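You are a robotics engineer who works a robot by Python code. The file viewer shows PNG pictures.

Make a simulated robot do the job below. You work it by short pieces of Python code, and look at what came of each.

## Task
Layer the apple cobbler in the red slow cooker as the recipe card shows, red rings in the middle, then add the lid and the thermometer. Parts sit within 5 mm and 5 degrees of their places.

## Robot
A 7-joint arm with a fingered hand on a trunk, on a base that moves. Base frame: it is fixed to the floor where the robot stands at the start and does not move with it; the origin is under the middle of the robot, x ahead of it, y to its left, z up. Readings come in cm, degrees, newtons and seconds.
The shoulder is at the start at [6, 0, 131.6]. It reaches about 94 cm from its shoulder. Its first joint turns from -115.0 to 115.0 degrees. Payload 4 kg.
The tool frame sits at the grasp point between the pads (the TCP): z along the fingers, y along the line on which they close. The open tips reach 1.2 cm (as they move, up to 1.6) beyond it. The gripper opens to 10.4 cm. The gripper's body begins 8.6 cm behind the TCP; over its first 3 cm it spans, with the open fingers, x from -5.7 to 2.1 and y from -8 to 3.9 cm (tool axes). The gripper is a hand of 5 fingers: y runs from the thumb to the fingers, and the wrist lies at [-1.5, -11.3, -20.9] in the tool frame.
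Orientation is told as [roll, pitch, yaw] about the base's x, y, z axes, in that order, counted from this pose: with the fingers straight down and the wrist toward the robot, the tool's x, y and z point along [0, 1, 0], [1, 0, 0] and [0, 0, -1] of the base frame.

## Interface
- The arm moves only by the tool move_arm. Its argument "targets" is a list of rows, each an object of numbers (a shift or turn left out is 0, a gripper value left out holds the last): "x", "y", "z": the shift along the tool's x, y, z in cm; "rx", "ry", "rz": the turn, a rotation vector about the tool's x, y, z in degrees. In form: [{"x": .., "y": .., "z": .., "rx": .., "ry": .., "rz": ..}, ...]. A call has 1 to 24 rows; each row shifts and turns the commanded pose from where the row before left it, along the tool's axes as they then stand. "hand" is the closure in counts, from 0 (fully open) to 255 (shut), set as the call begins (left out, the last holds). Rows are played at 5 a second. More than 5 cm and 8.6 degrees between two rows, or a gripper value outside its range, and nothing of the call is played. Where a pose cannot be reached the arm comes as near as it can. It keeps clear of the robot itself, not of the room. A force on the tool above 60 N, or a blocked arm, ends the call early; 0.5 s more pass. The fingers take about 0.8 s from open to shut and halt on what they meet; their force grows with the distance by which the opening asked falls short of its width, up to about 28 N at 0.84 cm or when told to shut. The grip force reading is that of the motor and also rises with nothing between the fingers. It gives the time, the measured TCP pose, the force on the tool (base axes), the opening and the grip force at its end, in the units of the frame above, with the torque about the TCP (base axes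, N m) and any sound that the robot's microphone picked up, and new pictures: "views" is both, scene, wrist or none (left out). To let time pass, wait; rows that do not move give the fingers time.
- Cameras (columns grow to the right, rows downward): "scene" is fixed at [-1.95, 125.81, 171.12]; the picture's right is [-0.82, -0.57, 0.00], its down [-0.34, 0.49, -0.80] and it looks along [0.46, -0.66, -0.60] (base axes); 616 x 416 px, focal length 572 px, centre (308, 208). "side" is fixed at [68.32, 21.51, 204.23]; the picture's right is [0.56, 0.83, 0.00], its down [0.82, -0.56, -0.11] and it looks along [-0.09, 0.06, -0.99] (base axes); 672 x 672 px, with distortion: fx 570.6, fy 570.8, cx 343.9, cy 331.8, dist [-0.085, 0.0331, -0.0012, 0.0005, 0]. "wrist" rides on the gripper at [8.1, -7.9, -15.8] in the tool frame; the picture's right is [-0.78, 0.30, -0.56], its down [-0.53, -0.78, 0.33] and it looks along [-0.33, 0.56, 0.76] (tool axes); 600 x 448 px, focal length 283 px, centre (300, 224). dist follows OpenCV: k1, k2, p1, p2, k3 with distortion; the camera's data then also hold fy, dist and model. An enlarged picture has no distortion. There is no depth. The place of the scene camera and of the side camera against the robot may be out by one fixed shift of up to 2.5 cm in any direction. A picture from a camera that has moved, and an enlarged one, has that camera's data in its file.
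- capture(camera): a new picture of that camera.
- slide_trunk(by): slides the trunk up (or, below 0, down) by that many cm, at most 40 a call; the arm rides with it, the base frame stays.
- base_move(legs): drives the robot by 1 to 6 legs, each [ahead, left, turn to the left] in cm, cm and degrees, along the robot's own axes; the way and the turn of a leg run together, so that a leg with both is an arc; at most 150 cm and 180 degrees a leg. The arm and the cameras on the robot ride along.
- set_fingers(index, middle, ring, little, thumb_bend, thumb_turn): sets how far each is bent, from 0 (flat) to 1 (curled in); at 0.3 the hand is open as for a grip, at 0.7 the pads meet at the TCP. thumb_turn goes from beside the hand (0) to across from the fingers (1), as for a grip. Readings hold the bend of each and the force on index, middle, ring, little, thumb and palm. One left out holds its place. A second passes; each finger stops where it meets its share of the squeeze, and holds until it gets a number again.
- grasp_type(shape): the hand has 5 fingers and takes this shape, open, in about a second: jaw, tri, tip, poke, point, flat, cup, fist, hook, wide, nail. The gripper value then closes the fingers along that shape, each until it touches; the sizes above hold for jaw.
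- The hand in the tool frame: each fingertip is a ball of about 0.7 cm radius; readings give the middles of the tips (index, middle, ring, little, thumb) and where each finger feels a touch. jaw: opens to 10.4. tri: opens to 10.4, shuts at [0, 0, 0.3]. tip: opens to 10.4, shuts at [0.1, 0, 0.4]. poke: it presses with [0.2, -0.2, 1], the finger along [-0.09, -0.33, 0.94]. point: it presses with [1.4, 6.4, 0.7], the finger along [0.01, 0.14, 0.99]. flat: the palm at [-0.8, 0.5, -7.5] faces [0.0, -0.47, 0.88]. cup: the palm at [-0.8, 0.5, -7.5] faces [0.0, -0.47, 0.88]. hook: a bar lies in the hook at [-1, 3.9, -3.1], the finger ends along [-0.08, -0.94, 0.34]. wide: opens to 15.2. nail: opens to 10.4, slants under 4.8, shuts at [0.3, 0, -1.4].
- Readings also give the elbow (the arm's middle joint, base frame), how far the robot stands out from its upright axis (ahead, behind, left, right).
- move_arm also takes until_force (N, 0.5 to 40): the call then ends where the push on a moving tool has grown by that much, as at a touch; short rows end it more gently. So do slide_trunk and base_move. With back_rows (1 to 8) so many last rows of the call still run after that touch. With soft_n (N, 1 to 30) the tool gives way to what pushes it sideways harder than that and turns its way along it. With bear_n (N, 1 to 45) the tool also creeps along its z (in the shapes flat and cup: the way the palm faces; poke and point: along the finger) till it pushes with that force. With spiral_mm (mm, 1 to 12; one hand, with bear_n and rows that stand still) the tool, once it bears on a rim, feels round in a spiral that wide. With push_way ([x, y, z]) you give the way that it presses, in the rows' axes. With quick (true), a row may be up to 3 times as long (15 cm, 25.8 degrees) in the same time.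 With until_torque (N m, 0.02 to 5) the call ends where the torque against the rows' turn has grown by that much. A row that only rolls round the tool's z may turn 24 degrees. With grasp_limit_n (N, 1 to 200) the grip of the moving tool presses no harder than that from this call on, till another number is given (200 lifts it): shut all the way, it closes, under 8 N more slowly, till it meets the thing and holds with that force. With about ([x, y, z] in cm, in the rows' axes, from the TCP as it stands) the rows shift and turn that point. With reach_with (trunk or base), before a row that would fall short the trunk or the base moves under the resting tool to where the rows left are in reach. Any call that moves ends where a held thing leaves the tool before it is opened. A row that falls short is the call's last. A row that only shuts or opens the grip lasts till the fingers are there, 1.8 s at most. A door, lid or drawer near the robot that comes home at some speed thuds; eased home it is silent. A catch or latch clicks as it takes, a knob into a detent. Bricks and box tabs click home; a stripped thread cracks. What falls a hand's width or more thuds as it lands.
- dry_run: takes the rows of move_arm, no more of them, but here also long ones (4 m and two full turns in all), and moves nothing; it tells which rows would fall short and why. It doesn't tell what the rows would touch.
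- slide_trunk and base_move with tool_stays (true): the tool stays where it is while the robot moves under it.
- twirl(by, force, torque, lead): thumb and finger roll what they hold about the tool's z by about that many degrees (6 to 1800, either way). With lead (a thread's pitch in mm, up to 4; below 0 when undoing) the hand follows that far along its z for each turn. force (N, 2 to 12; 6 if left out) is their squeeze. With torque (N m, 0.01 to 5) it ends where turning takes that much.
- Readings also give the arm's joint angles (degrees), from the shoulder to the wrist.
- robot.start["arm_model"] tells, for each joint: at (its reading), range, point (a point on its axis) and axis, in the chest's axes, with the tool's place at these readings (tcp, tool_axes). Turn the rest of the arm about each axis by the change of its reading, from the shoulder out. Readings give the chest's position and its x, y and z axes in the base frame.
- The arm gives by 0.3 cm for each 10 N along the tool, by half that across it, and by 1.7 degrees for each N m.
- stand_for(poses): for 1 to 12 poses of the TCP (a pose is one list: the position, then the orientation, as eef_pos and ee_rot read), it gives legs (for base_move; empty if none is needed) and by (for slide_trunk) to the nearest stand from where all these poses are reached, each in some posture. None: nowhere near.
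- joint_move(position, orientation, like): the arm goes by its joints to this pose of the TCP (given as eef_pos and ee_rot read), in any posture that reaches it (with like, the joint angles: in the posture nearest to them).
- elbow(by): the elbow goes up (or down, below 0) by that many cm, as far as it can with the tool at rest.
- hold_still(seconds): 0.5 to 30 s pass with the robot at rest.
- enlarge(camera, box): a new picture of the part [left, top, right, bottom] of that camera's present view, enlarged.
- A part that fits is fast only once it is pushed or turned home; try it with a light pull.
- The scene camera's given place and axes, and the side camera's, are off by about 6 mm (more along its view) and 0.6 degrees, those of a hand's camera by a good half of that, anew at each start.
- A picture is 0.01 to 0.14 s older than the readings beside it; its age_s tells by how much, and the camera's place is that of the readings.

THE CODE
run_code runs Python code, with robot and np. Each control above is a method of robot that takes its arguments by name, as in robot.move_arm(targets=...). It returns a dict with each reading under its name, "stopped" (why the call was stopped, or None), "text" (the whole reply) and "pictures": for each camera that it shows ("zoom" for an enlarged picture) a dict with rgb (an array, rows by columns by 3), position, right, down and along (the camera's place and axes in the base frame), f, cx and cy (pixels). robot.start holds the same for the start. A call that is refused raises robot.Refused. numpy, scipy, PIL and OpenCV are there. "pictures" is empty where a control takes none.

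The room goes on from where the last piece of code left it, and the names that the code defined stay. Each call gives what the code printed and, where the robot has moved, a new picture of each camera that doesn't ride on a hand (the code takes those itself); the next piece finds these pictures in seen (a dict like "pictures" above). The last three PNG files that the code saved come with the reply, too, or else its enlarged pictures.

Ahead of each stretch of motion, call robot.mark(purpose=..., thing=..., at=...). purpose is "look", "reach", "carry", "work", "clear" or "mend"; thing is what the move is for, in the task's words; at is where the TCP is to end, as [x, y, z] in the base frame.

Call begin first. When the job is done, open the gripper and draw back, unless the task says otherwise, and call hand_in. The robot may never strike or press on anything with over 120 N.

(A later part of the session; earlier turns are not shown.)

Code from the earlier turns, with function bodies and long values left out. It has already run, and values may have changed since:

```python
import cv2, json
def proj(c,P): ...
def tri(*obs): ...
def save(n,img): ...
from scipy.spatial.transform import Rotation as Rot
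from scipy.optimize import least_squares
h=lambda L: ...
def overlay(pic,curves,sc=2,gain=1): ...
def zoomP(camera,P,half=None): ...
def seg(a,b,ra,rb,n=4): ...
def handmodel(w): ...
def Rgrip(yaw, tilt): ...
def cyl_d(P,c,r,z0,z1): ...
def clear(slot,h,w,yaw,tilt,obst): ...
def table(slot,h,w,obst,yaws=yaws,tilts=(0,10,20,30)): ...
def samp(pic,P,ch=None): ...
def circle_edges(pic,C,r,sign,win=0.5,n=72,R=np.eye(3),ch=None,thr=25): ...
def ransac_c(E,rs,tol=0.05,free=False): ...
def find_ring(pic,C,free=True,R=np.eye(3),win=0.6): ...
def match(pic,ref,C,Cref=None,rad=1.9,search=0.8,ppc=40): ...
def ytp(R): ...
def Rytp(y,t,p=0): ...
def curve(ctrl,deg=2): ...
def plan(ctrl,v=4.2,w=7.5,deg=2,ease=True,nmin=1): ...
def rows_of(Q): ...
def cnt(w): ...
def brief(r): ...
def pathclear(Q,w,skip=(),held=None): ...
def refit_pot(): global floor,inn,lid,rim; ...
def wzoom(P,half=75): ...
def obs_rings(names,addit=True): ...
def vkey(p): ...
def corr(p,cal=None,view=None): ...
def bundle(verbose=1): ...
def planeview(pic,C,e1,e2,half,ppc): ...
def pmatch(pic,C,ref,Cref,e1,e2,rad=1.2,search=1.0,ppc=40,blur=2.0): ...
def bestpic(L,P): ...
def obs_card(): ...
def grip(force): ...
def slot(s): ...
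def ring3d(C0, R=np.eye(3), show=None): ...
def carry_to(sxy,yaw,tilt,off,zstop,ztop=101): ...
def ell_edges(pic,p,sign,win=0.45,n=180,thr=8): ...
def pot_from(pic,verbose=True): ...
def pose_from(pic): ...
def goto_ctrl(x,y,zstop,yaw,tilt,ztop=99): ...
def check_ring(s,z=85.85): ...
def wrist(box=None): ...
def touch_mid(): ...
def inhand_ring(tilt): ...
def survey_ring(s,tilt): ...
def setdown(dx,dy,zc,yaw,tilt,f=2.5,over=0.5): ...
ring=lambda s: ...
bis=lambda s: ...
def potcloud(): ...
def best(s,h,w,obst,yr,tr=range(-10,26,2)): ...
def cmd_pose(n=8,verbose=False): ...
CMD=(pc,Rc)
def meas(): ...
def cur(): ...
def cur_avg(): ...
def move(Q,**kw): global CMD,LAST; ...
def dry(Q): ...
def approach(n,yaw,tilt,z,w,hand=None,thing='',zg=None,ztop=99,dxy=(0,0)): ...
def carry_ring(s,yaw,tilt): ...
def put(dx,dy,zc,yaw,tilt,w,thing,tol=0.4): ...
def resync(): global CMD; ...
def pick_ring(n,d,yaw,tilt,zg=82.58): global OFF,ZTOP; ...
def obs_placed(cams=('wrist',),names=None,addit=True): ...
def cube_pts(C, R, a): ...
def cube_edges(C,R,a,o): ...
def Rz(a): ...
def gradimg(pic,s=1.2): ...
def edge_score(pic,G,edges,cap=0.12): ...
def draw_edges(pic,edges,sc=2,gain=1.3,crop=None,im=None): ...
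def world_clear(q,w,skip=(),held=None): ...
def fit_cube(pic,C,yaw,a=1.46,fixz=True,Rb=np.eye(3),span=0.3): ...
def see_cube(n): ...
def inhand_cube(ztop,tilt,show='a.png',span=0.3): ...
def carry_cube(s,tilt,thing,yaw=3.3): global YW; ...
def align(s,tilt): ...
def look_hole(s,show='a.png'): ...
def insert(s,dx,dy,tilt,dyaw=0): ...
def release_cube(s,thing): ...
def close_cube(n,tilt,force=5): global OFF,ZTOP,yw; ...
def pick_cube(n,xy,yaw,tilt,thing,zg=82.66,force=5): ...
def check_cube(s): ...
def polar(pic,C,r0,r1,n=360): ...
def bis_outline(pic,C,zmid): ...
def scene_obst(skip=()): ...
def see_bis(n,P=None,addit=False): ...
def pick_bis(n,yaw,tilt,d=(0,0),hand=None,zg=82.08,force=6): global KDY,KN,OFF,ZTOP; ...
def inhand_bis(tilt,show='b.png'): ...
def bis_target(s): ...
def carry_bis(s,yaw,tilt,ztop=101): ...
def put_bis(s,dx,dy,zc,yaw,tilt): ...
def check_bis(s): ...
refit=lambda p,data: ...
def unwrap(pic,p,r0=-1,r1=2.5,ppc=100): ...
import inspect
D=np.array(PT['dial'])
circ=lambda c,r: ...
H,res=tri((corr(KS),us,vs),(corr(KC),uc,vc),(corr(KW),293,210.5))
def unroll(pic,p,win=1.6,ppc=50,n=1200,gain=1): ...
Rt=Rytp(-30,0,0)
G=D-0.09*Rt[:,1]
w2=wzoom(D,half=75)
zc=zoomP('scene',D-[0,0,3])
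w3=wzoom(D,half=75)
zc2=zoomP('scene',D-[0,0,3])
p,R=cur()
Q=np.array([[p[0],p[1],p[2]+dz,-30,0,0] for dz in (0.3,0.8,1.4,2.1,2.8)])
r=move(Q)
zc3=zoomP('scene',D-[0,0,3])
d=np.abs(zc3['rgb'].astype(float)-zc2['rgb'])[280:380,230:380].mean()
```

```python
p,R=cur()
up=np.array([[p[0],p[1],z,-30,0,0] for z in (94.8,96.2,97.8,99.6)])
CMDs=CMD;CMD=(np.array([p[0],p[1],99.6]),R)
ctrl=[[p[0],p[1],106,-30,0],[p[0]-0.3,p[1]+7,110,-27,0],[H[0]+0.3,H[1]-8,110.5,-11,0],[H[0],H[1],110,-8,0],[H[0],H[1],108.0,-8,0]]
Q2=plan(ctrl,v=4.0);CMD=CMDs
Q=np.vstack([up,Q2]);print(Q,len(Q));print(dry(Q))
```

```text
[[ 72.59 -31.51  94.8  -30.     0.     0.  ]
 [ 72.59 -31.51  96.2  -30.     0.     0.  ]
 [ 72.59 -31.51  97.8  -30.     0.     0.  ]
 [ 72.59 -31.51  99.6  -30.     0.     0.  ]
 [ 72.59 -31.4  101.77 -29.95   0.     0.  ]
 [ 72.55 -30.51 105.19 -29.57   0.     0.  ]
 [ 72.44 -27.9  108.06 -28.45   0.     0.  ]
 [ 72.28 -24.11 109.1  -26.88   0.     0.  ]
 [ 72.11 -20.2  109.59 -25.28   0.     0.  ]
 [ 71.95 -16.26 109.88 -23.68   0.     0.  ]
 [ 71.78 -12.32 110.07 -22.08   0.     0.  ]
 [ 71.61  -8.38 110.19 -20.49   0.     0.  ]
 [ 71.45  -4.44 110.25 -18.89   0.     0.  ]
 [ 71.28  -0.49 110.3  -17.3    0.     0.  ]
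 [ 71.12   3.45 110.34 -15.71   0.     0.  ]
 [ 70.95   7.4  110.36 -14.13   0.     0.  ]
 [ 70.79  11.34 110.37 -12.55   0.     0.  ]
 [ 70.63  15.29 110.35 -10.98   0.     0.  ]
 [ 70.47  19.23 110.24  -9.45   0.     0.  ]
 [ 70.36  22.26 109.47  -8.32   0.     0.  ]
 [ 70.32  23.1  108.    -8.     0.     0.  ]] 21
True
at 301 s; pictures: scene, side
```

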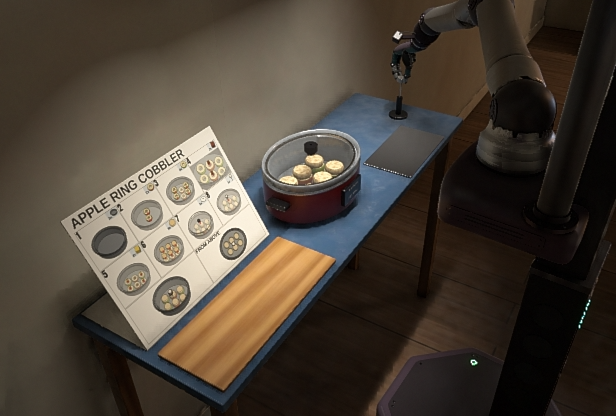

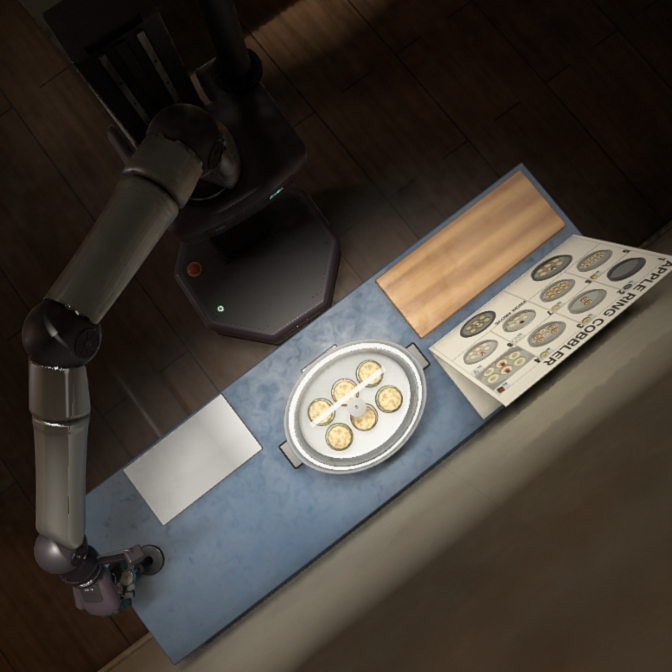

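```python
r=move(Q)
p,R=cur_avg();print(p,ytp(R))
tw=wzoom(p-[0,0,7],half=75);tc=zoomP('scene',p-[0,0,6.5])
save('a.png',cv2.resize(np.clip((tw['rgb']/255.)**0.7*255*1.2,0,255).astype(np.uint8),None,fx=2,fy=2,interpolation=cv2.INTER_CUBIC));save('b.png',overlay(tc,[],2,1.6))
save('c.png',zoomP('scene',D-[0,0,5])['rgb'])
```

```text
t 306.1 p [ 70.51  22.99 108.13] ytp [-8.2  0.1  0.1] F [-0.3, 0.7, -0.2] open 2.25 grip 7.5 [3.3, 3.3, 0.1, 0.1, 6.4, 0.0] stop None
   > touch: [[0.72, 1.29, 0.32], [-0.61, 1.31, 0.46], -, -, [0.04, -1.52, 0.3]]
   > joints allow a turn about the tool's z of: [180.0, -200.0]
   q [1.9, 20.1, 0.5, 111.4, -19.6, 12.4, 24.4] tips [0.93, 1.7, 0.4] [-0.02, -2.08, 0.29]
   meas-cmd [ 0.19 -0.11  0.13] [-0.2  0.1  0.1]
[ 70.5   23.11 108.17] [-8.21  0.11  0.07]
at 306 s; pictures: scene, side, a.png, b.png, c.png
```

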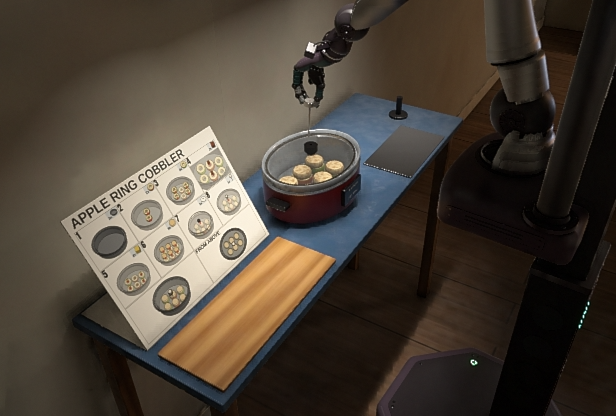

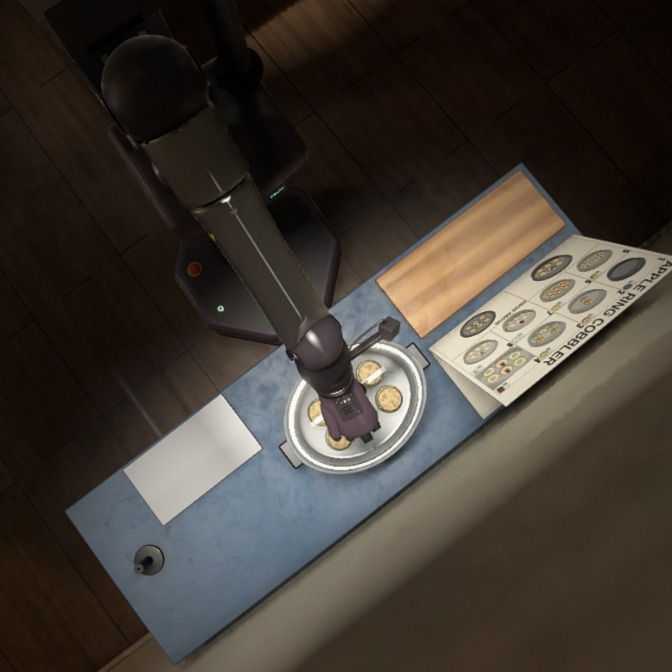

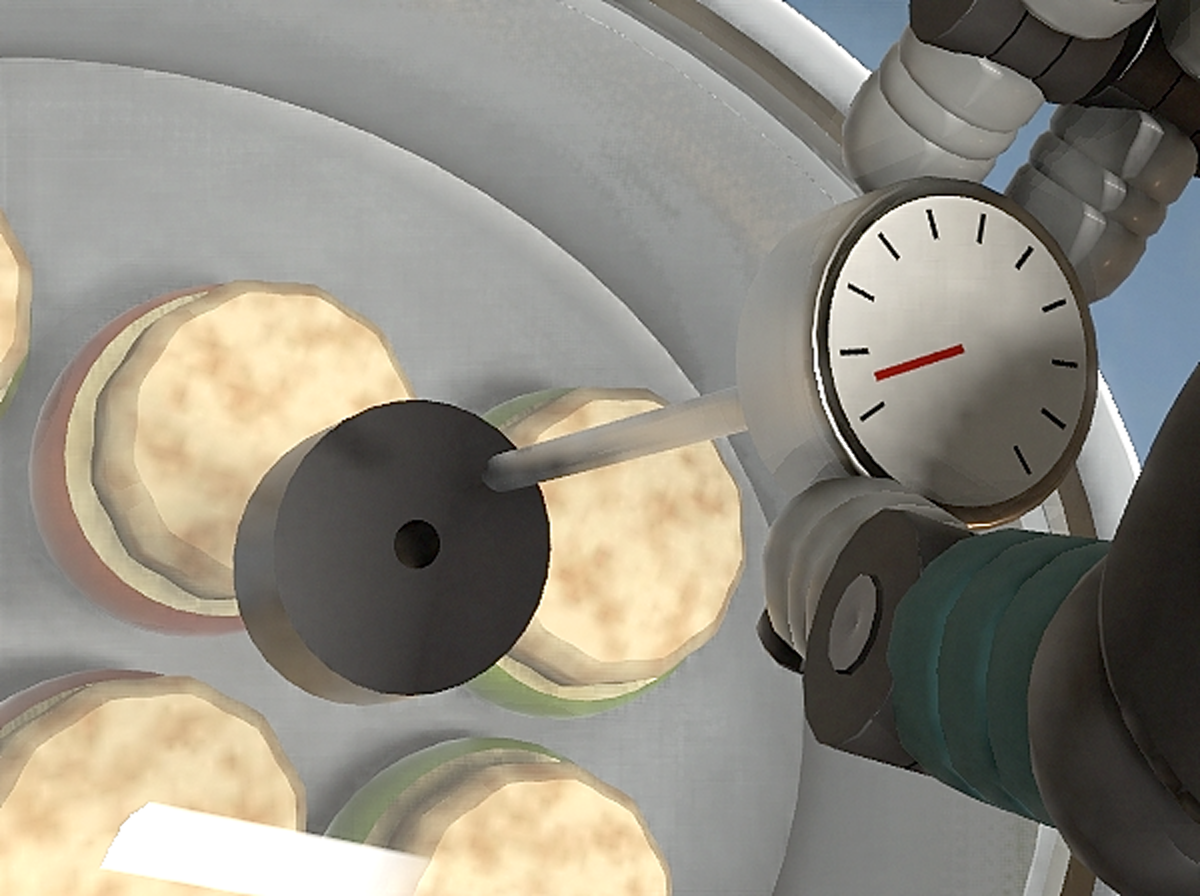

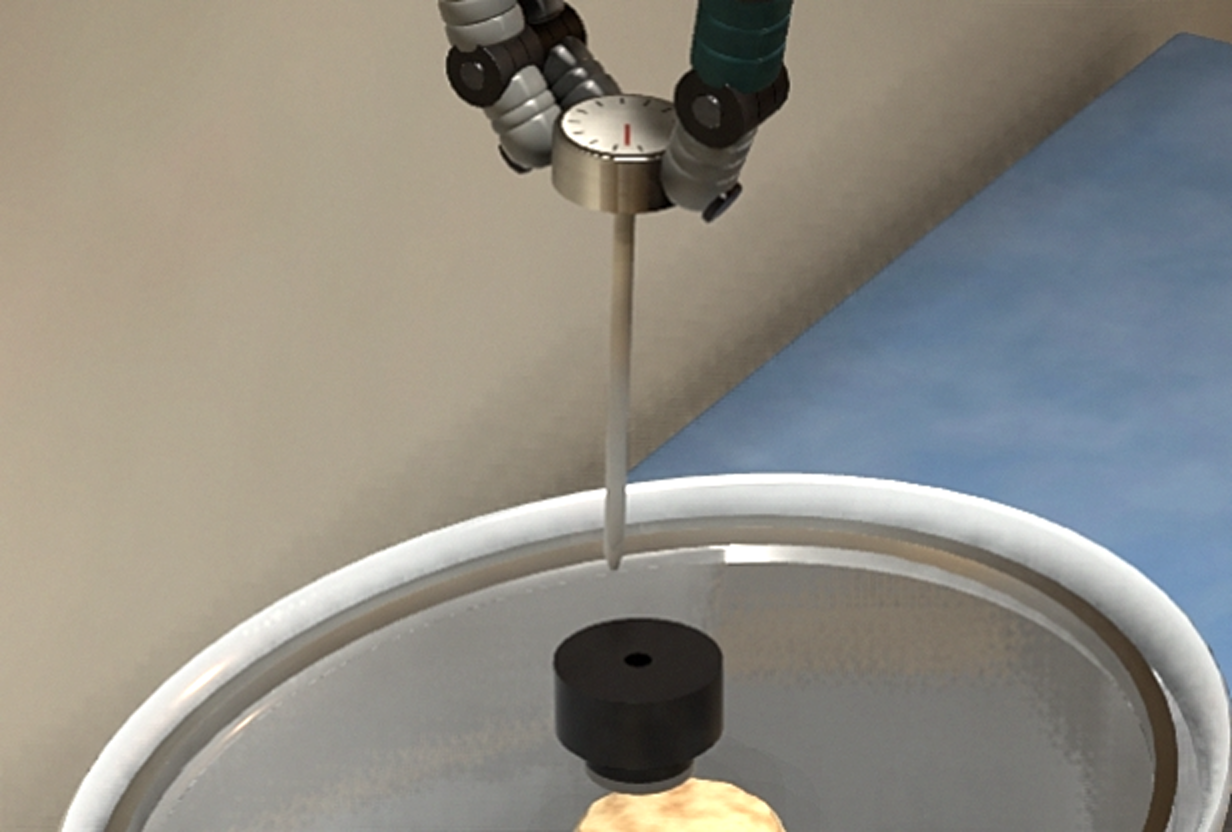

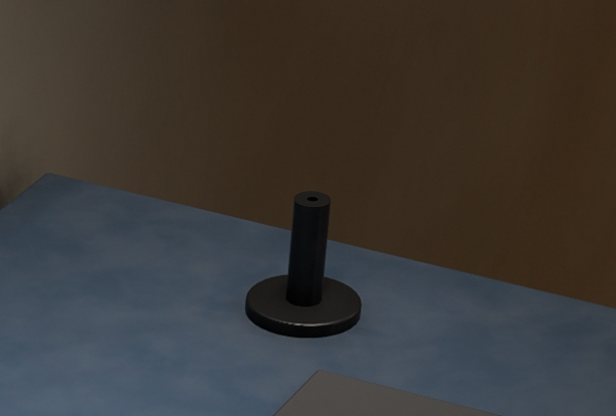

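```python
def crop(pic,u,v,h=30,sc=10,g=0.7,k=1.2):
    x0,y0=int(u-h),int(v-h);im=pic['rgb'][y0:y0+2*h,x0:x0+2*h]
    im=cv2.resize(np.clip((im/255.)**g*255*k,0,255).astype(np.uint8),None,fx=sc,fy=sc,interpolation=cv2.INTER_CUBIC);print('origin',x0,y0);return im
tip0,_=tri((corr(tw),242,238),(corr(tc),306.7,285.5));print(tip0,_)
hd0,_=tri((corr(tw),481,174.5),(corr(tc),313.5,62));print(hd0,_)
h0,_=tri((corr(tw),208.5,272),(corr(tc),319,330));print(h0,_)
tw2=wzoom((tip0+h0)/2,half=40);tw3=wzoom(hd0,half=40)
save('a.png',cv2.resize(np.clip((tw2['rgb']/255.)**0.6*255*1.2,0,255).astype(np.uint8),None,fx=2,fy=2,interpolation=cv2.INTER_CUBIC))
save('b.png',np.hstack([crop(tc,306,275),crop(tc,319,330,g=.5)]))
save('c.png',cv2.resize(tw3['rgb'],None,fx=2,fy=2,interpolation=cv2.INTER_CUBIC))
print(tw['tcp'],tw2['tcp'],tw3['tcp'],ytp(tw['R']),ytp(tw2['R']))
```

```text
[70.82 23.28 98.05] [0.04, 0.04]
[ 70.42  23.12 108.29] [0.03, 0.03]
[70.3  23.16 96.02] [0.03, 0.03]
origin 276 245
origin 289 300
[ 70.49  23.24 108.21] [ 70.49  23.24 108.21] [ 70.49  23.24 108.21] [-8.21  0.12  0.04] [-8.21  0.12  0.04]
at 306 s; pictures: a.png, b.png, c.png
```

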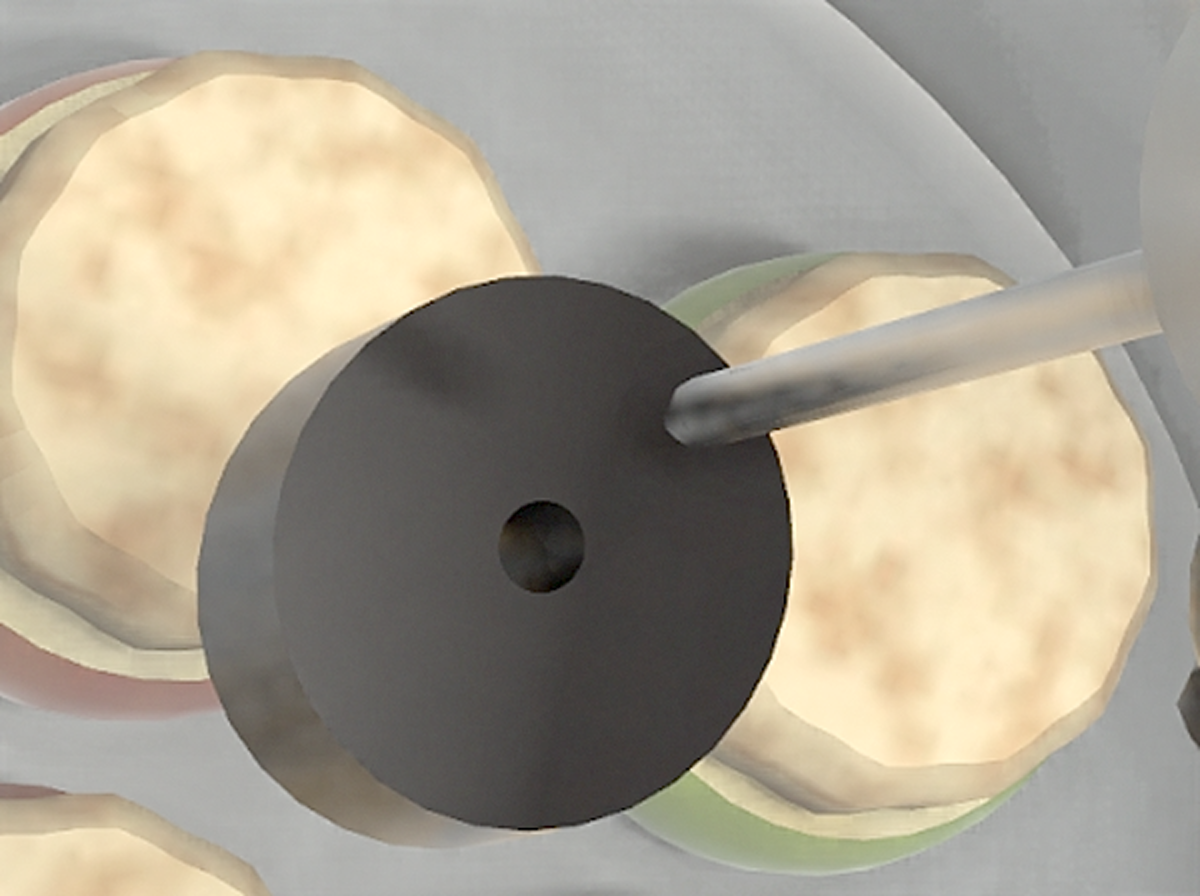

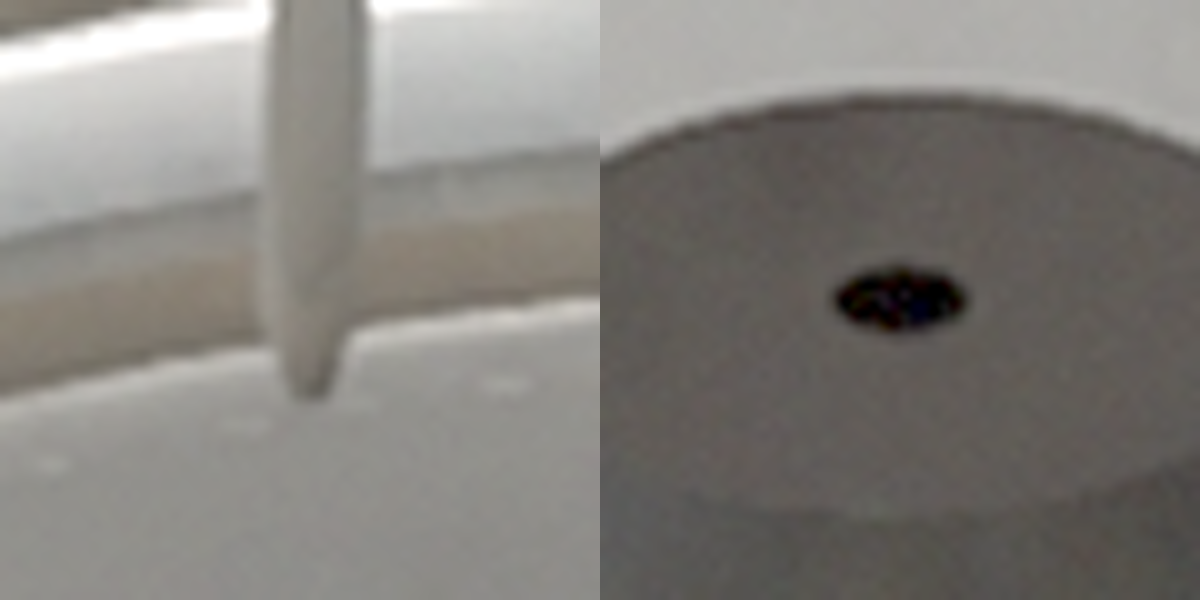

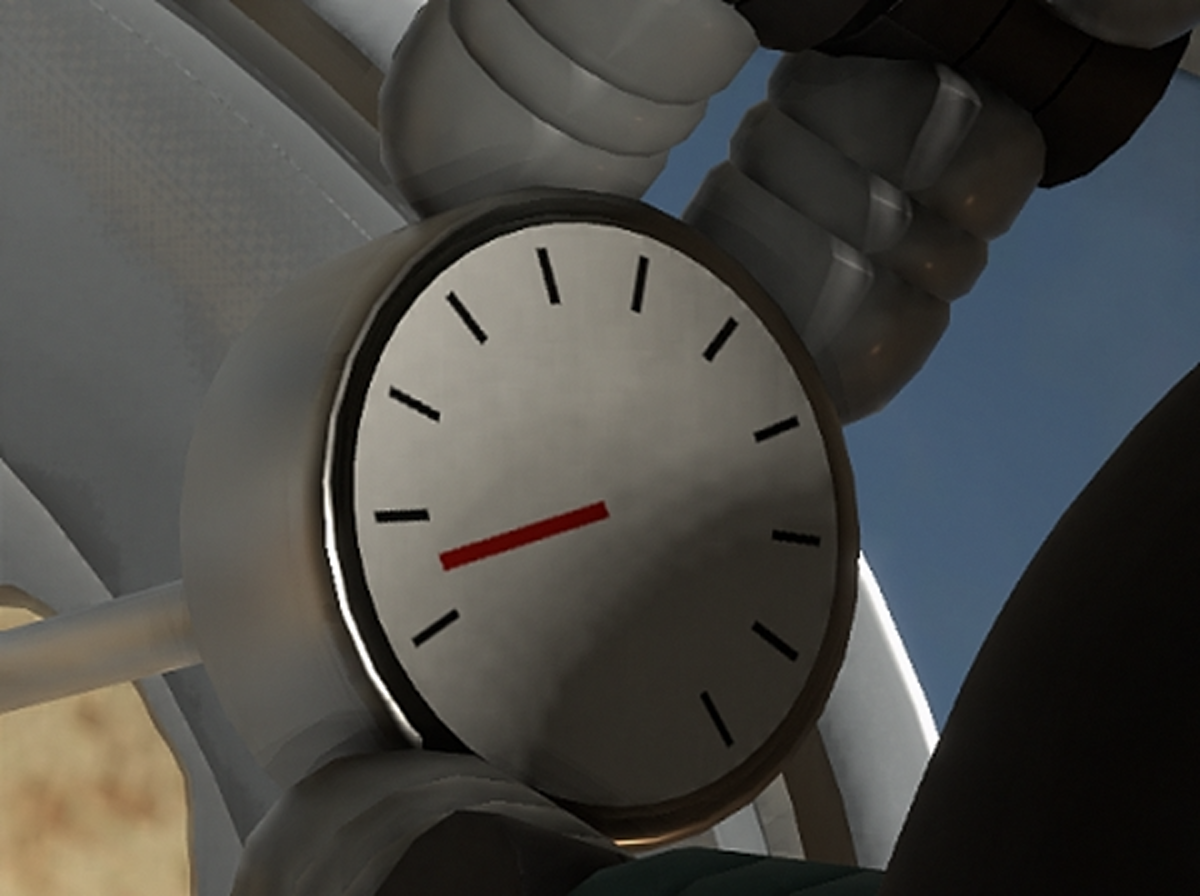

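```python
tip,e=tri((corr(tw2),679/2,417/2),(corr(tc),307.0,284.3));print('tip',tip,e)
hole,e=tri((corr(tw2),542/2,547/2),(corr(tc),319.2,329.9));print('hole',hole,e)
hd,e=tri((corr(tw3),606/2,510/2),(corr(tc),313.5,62));print('head',hd,e)
ax=(tip-hd);print('len',np.linalg.norm(ax),'lean deg',np.degrees(ax[:2]/-ax[2]))
# dial plane from ticks
outer=np.array([(414,643),(375,517),(390,391),(449,294),(541,249),(644,257),(735,320),(798,421),(820,541),(796,658),(730,745)])/2
inner=np.array([(458,613),(429,515),(439,417),(485,342),(555,303),(636,312),(706,359),(755,437),(772,536),(753,625),(704,692)])/2
c3=corr(tw3)
def f(x):
    Rr=Rot.from_rotvec(np.radians([x[2],x[3],0])).as_matrix();a=np.radians(x[4]-27*np.arange(11));Dd=np.c_[np.cos(a),np.sin(a),0*a]@Rr.T
    C=np.array([x[0],x[1],hd[2]])
    return np.r_[(proj(c3,C+Dd*x[5])-outer).ravel(),(proj(c3,C+Dd*x[6])-inner).ravel()]
s=least_squares(f,[hd[0],hd[1],0,0,135,1.15,0.9]);print(s.x,s.fun.std())
n=Rot.from_rotvec(np.radians([s.x[2],s.x[3],0])).as_matrix()@[0,0,-1];print('lean from dial',np.degrees(n[:2]))
# stem edges in wrist picture
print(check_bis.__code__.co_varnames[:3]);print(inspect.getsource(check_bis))
```

```text
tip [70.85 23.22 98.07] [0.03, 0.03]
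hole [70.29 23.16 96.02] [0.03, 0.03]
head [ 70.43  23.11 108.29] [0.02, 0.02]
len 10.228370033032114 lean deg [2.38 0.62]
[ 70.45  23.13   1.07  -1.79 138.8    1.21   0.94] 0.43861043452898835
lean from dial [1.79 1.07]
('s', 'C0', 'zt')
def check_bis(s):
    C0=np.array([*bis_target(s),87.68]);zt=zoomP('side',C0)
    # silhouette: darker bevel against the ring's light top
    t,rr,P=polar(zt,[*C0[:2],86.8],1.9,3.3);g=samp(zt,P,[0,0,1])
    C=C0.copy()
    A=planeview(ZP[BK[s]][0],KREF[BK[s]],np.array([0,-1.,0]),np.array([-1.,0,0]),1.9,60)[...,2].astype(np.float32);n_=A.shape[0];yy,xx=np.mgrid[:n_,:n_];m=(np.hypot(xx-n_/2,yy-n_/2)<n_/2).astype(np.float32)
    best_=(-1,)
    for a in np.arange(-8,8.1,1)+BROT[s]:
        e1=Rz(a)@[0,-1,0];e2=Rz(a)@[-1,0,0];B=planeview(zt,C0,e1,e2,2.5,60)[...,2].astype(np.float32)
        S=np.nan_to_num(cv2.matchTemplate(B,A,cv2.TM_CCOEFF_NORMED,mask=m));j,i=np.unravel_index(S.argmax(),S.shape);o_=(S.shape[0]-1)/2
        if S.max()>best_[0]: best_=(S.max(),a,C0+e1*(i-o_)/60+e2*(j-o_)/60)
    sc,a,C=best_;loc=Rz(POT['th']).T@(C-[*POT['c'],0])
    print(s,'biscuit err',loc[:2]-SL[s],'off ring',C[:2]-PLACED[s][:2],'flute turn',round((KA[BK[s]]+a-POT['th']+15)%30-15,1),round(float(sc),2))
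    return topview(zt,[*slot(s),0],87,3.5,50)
at 306 s; pictures: none, as the robot has not moved
```

```python
Rm=cur_avg()[1]
tipT=Rm.T@(tip-tw2['tcp']);axW=np.array([np.tan(np.radians(2.2)),np.tan(np.radians(0.8)),-1]);axW/=np.linalg.norm(axW);axT=Rm.T@axW
want=np.array([np.tan(np.radians(-0.3)),0,-1]);want/=np.linalg.norm(want)
rv=np.cross(axW,want);Rn=Rot.from_rotvec(rv).as_matrix()@Rm;yn=ytp(Rn);print(yn,tipT)
HOLE=np.array([70.31,23.11,96.0])
Pn=HOLE+[0,0,0.5]-Rn@tipT;print(Pn)
p,R=cur();y0=ytp(R)
fr=[0.3,0.65,0.9,1,1];fz=[0.2,0.5,0.75,0.92,1]
Q=np.array([[*(p[:2]+(Pn[:2]-p[:2])*a),p[2]+(Pn[2]-p[2])*b,*(y0+(yn-y0)*a)] for a,b in zip(fr,fz)]);print(Q)
robot.mark(purpose="carry",thing="thermometer",at=[float(Pn[0]),float(Pn[1]),97.1])
move(Q)
p,R=cur_avg();print(p,ytp(R),'tip pred',p+R@tipT)
tw2=wzoom(HOLE+[0,0,0.3],half=40);tc=zoomP('scene',HOLE+[0,0,5.5]);tw3=wzoom(p,half=40)
save('a.png',cv2.resize(np.clip((tw2['rgb']/255.)**0.6*255*1.2,0,255).astype(np.uint8),None,fx=2,fy=2,interpolation=cv2.INTER_CUBIC))
u,v=proj(corr(tc),HOLE+[0,0,0.4]);u2,v2=proj(corr(tc),p+[0,0,0.1])
save('b.png',np.hstack([crop(tc,u,v,g=.5),crop(tc,u2,v2,g=1,k=1)]))
save('c.png',cv2.resize(tw3['rgb'],None,fx=2,fy=2,interpolation=cv2.INTER_CUBIC))
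```

```text
[-8.17  1.26  2.43] [ 0.05  0.37 10.14]
[ 70.39  23.27 106.64]
[[ 70.34  23.15 107.73  -8.05   0.38   0.73]
 [ 70.37  23.21 107.32  -8.11   0.82   1.58]
 [ 70.38  23.25 106.98  -8.16   1.13   2.18]
 [ 70.39  23.27 106.75  -8.17   1.26   2.43]
 [ 70.39  23.27 106.64  -8.17   1.26   2.43]]
t 307.5 p [ 70.49  23.26 106.77] ytp [-8.14  1.4   2.3 ] F [-0.1, 0.0, -1.2] open 2.21 grip 7.7 [3.7, 3.8, 0.0, 0.0, 6.7, 0.0] stop None
   > touch: [[0.76, 1.3, 0.52], [-0.55, 1.28, 0.3], -, -, [0.04, -1.55, 0.28]]
   > joints allow a turn about the tool's z of: [180.0, -200.0]
   q [-0.3, 22.1, -1.1, 110.3, -20.7, 14.1, 25.6] tips [0.91, 1.79, 0.42] [0.12, -1.97, 0.33]
   meas-cmd [ 0.1  -0.01  0.13] [ 0.03  0.14 -0.13]
[ 70.48  23.31 106.82] [-8.16  1.37  2.26] tip pred [70.43 23.12 96.68]
origin 282 291
origin 273 64
at 307 s; pictures: scene, side, a.png, b.png, c.png
```

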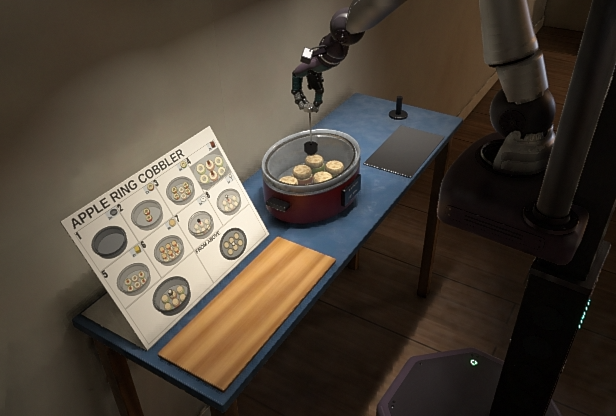

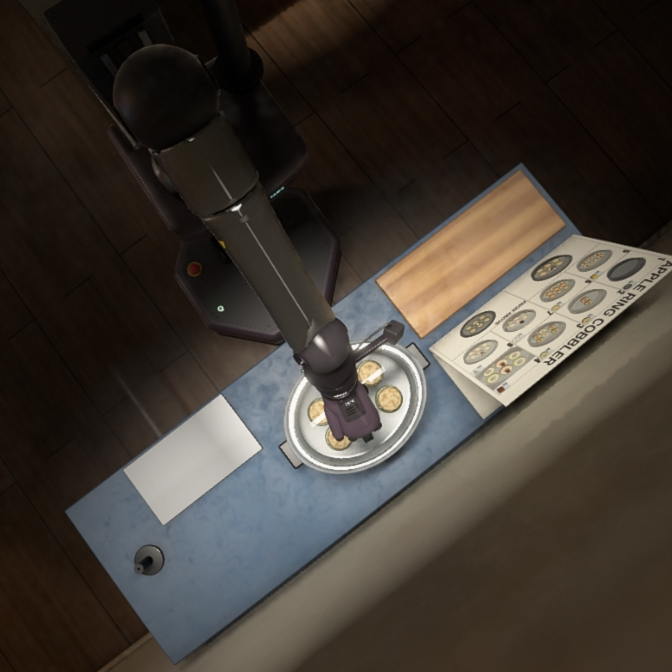

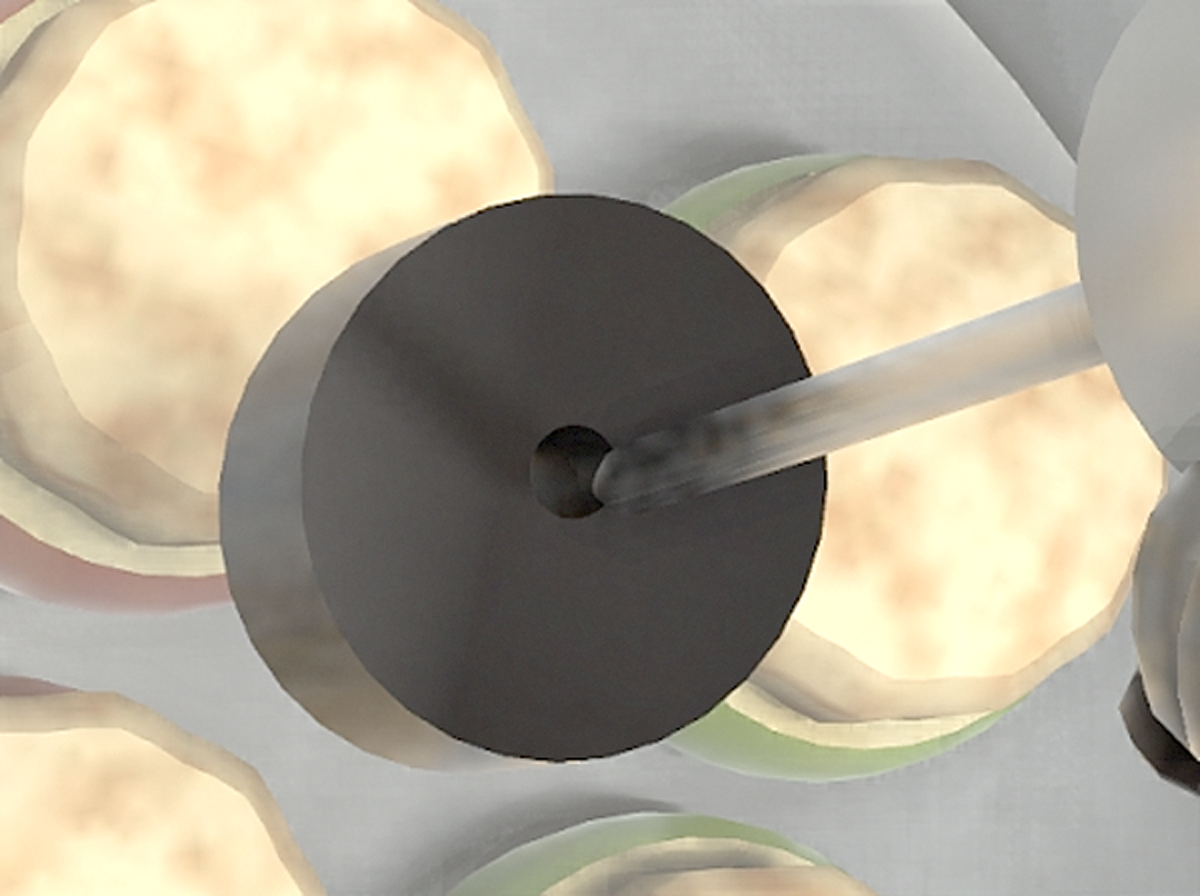

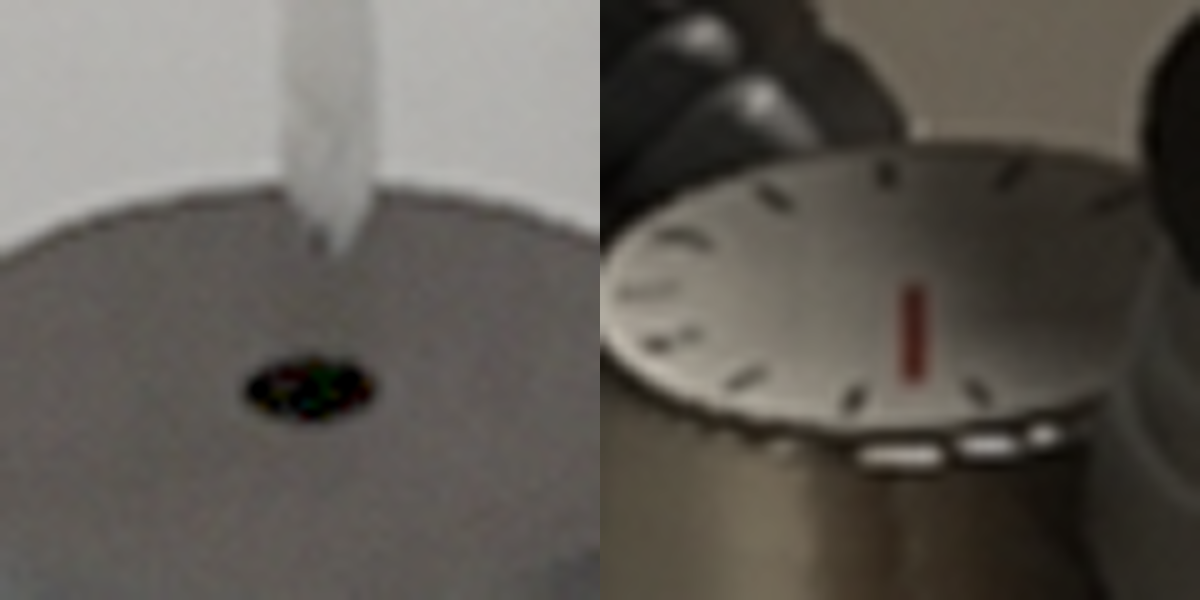

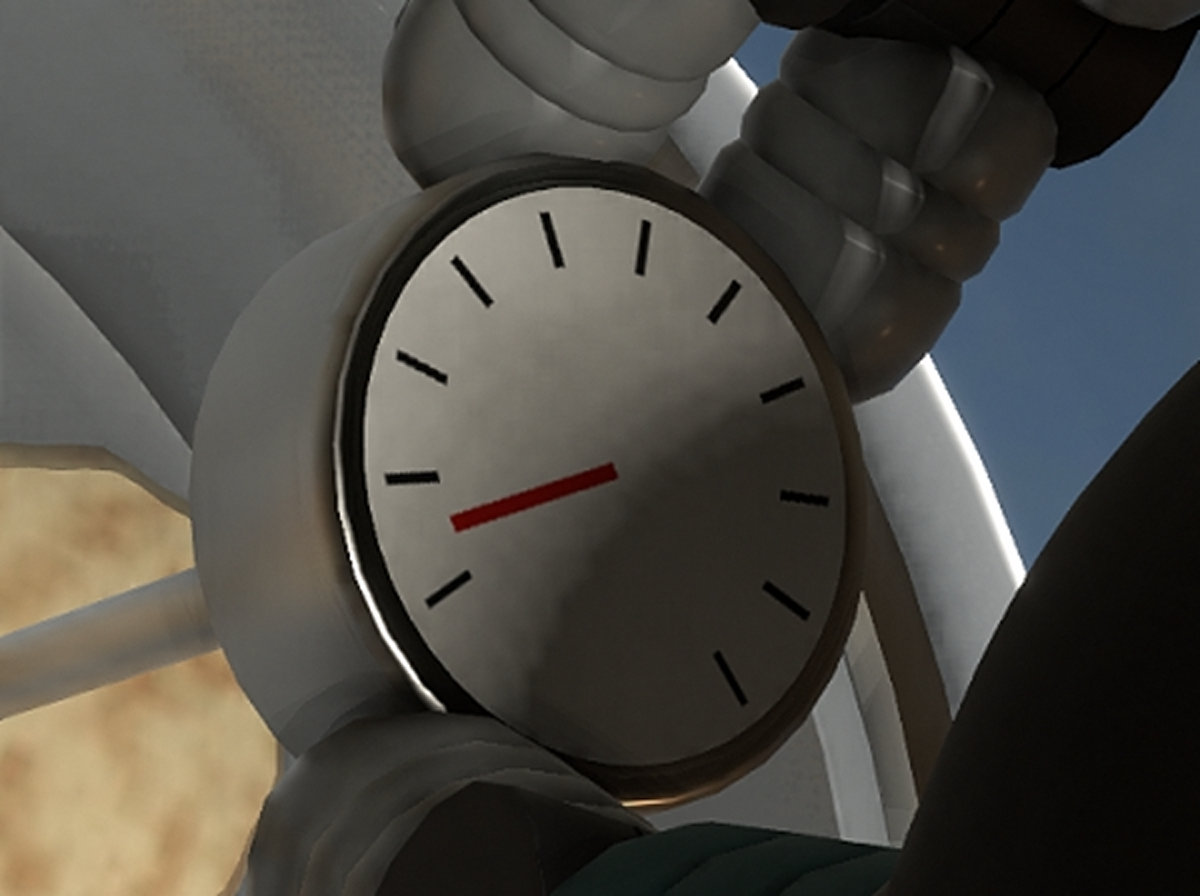

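```python
tip,e=tri((corr(tw2),607/2,483/2),(corr(tc),282+32.8,291+25.0));print('tip',tip,e)
hole,e=tri((corr(tw2),574.5/2,471.5/2),(corr(tc),282+31.0,291+39.0));print('hole',hole,e)
hd,e=tri((corr(tw3),615/2,470.5/2),(corr(tc),273+31.4,64+28.5));print('head',hd,e)
ax=(tip-hd);print('len',np.linalg.norm(ax),'lean deg',np.degrees(ax[:2]/-ax[2]),'tip-hole',tip-hole)
outer=np.array([(427,604),(386,479),(398,355),(454,258),(545,213),(647,221),(738,283),(803,383),(829,501),(808,616),(744,703)])/2
inner=np.array([(470,574),(439,477),(446,380),(490,305),(559,267),(640,275),(711,321),(761,399),(780,496),(765,585),(717,652)])/2
c3=corr(tw3)
s=least_squares(f,[hd[0],hd[1],0,0,135,1.15,0.9]);print(s.x,s.fun.std())
n=Rot.from_rotvec(np.radians([s.x[2],s.x[3],0])).as_matrix()@[0,0,-1];print('lean from dial',np.degrees(n[:2]))
print('tip in tool',tw2['R'].T@(tip-tw2['tcp']),tipT,'head in tool',tw2['R'].T@(hd-tw2['tcp']))
```

```text
tip [70.18 23.19 96.74] [0.03, 0.03]
hole [70.33 23.14 95.99] [0.05, 0.05]
head [ 70.47  23.31 107.01] [0.04, 0.04]
len 10.277161813126023 lean deg [-1.64 -0.68] tip-hole [-0.15  0.04  0.74]
[ 70.51  23.34  -0.24   2.42 139.24   1.2    0.94] 0.39994427106282054
lean from dial [-2.42 -0.24]
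tip in tool [ 0.03  0.13 10.13] [ 0.05  0.37 10.14] head in tool [-0.05  0.01 -0.14]
at 307 s; pictures: none, as the robot has not moved
```

```python
p,R=cur();y0=ytp(R)
tipT=tw2['R'].T@(tip-tw2['tcp'])
dR=Rot.from_rotvec(np.radians([0.4,-1.3,0])).as_matrix();print(np.degrees((dR@[0,0,-1])[:2]))
Rn=dR@R;yn=ytp(Rn)
sh=np.array([0.15+0.04,-0.04,0])-(Rn@tipT-R@tipT);print(sh,yn)
fr=[0.6,1,1,1,1,1,1,1,1];dz=[0.05,0.15,0.35,0.6,0.85,1.1,1.45,1.9,1.9]
Q=np.array([[*(p[:2]+sh[:2]*a),p[2]-b,*(y0+(yn-y0)*a)] for a,b in zip(fr,dz)]);print(Q)
move(Q,until_force=2.0)
p,R=cur_avg();print(p,ytp(R),'tip pred',p+R@tipT)
tw2=wzoom(HOLE+[0,0,0.3],half=40);tc=zoomP('scene',HOLE+[0,0,4.5]);tw3=wzoom(p,half=40)
save('a.png',cv2.resize(np.clip((tw2['rgb']/255.)**0.6*255*1.2,0,255).astype(np.uint8),None,fx=2,fy=2,interpolation=cv2.INTER_CUBIC))
save('b.png',overlay(tc,[],2,1.6))
save('c.png',cv2.resize(tw3['rgb'],None,fx=2,fy=2,interpolation=cv2.INTER_CUBIC))
```

```text
[1.3 0.4]
[-0.04 -0.11  0.01] [-8.19  0.68  1.2 ]
[[ 70.37  23.21 106.59  -8.19   0.91   1.69]
 [ 70.35  23.16 106.49  -8.19   0.68   1.2 ]
 [ 70.35  23.16 106.29  -8.19   0.68   1.2 ]
 [ 70.35  23.16 106.04  -8.19   0.68   1.2 ]
 [ 70.35  23.16 105.79  -8.19   0.68   1.2 ]
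 [ 70.35  23.16 105.54  -8.19   0.68   1.2 ]
 [ 70.35  23.16 105.19  -8.19   0.68   1.2 ]
 [ 70.35  23.16 104.74  -8.19   0.68   1.2 ]
 [ 70.35  23.16 104.74  -8.19   0.68   1.2 ]]
t 309.3 p [ 70.24  23.2  106.07] ytp [-8.09  0.6   1.4 ] F [-0.1, -0.2, 0.0] open 2.21 grip 7.4 [3.8, 4.1, 0.0, 0.1, 7.0, 0.0] stop stopped in row 7: the force on the tool changed by as much as was asked; the commanded pose now lies on the row's line, as far along as the tool got
   > touch: [[0.7, 1.3, 0.48], [-0.57, 1.33, 0.48], -, -, [0.13, -1.46, 0.33]]
   > joints allow a turn about the tool's z of: [180.0, -200.0]
   > stopped in row 7: the force on the tool changed by as much as was asked; the commanded pose now lies on the row's line, as far along as the tool got
   q [-0.2, 22.6, -1.6, 111.6, -20.7, 11.1, 25.9] tips [0.92, 1.73, 0.41] [0.12, -1.97, 0.33]
   meas-cmd [-0.11  0.04  0.01] [ 0.11 -0.05  0.23]
[ 70.25  23.24 106.12] [-8.1   0.6   1.42] tip pred [70.12 23.18 95.99]
at 309 s; pictures: scene, side, a.png, b.png, c.png
```

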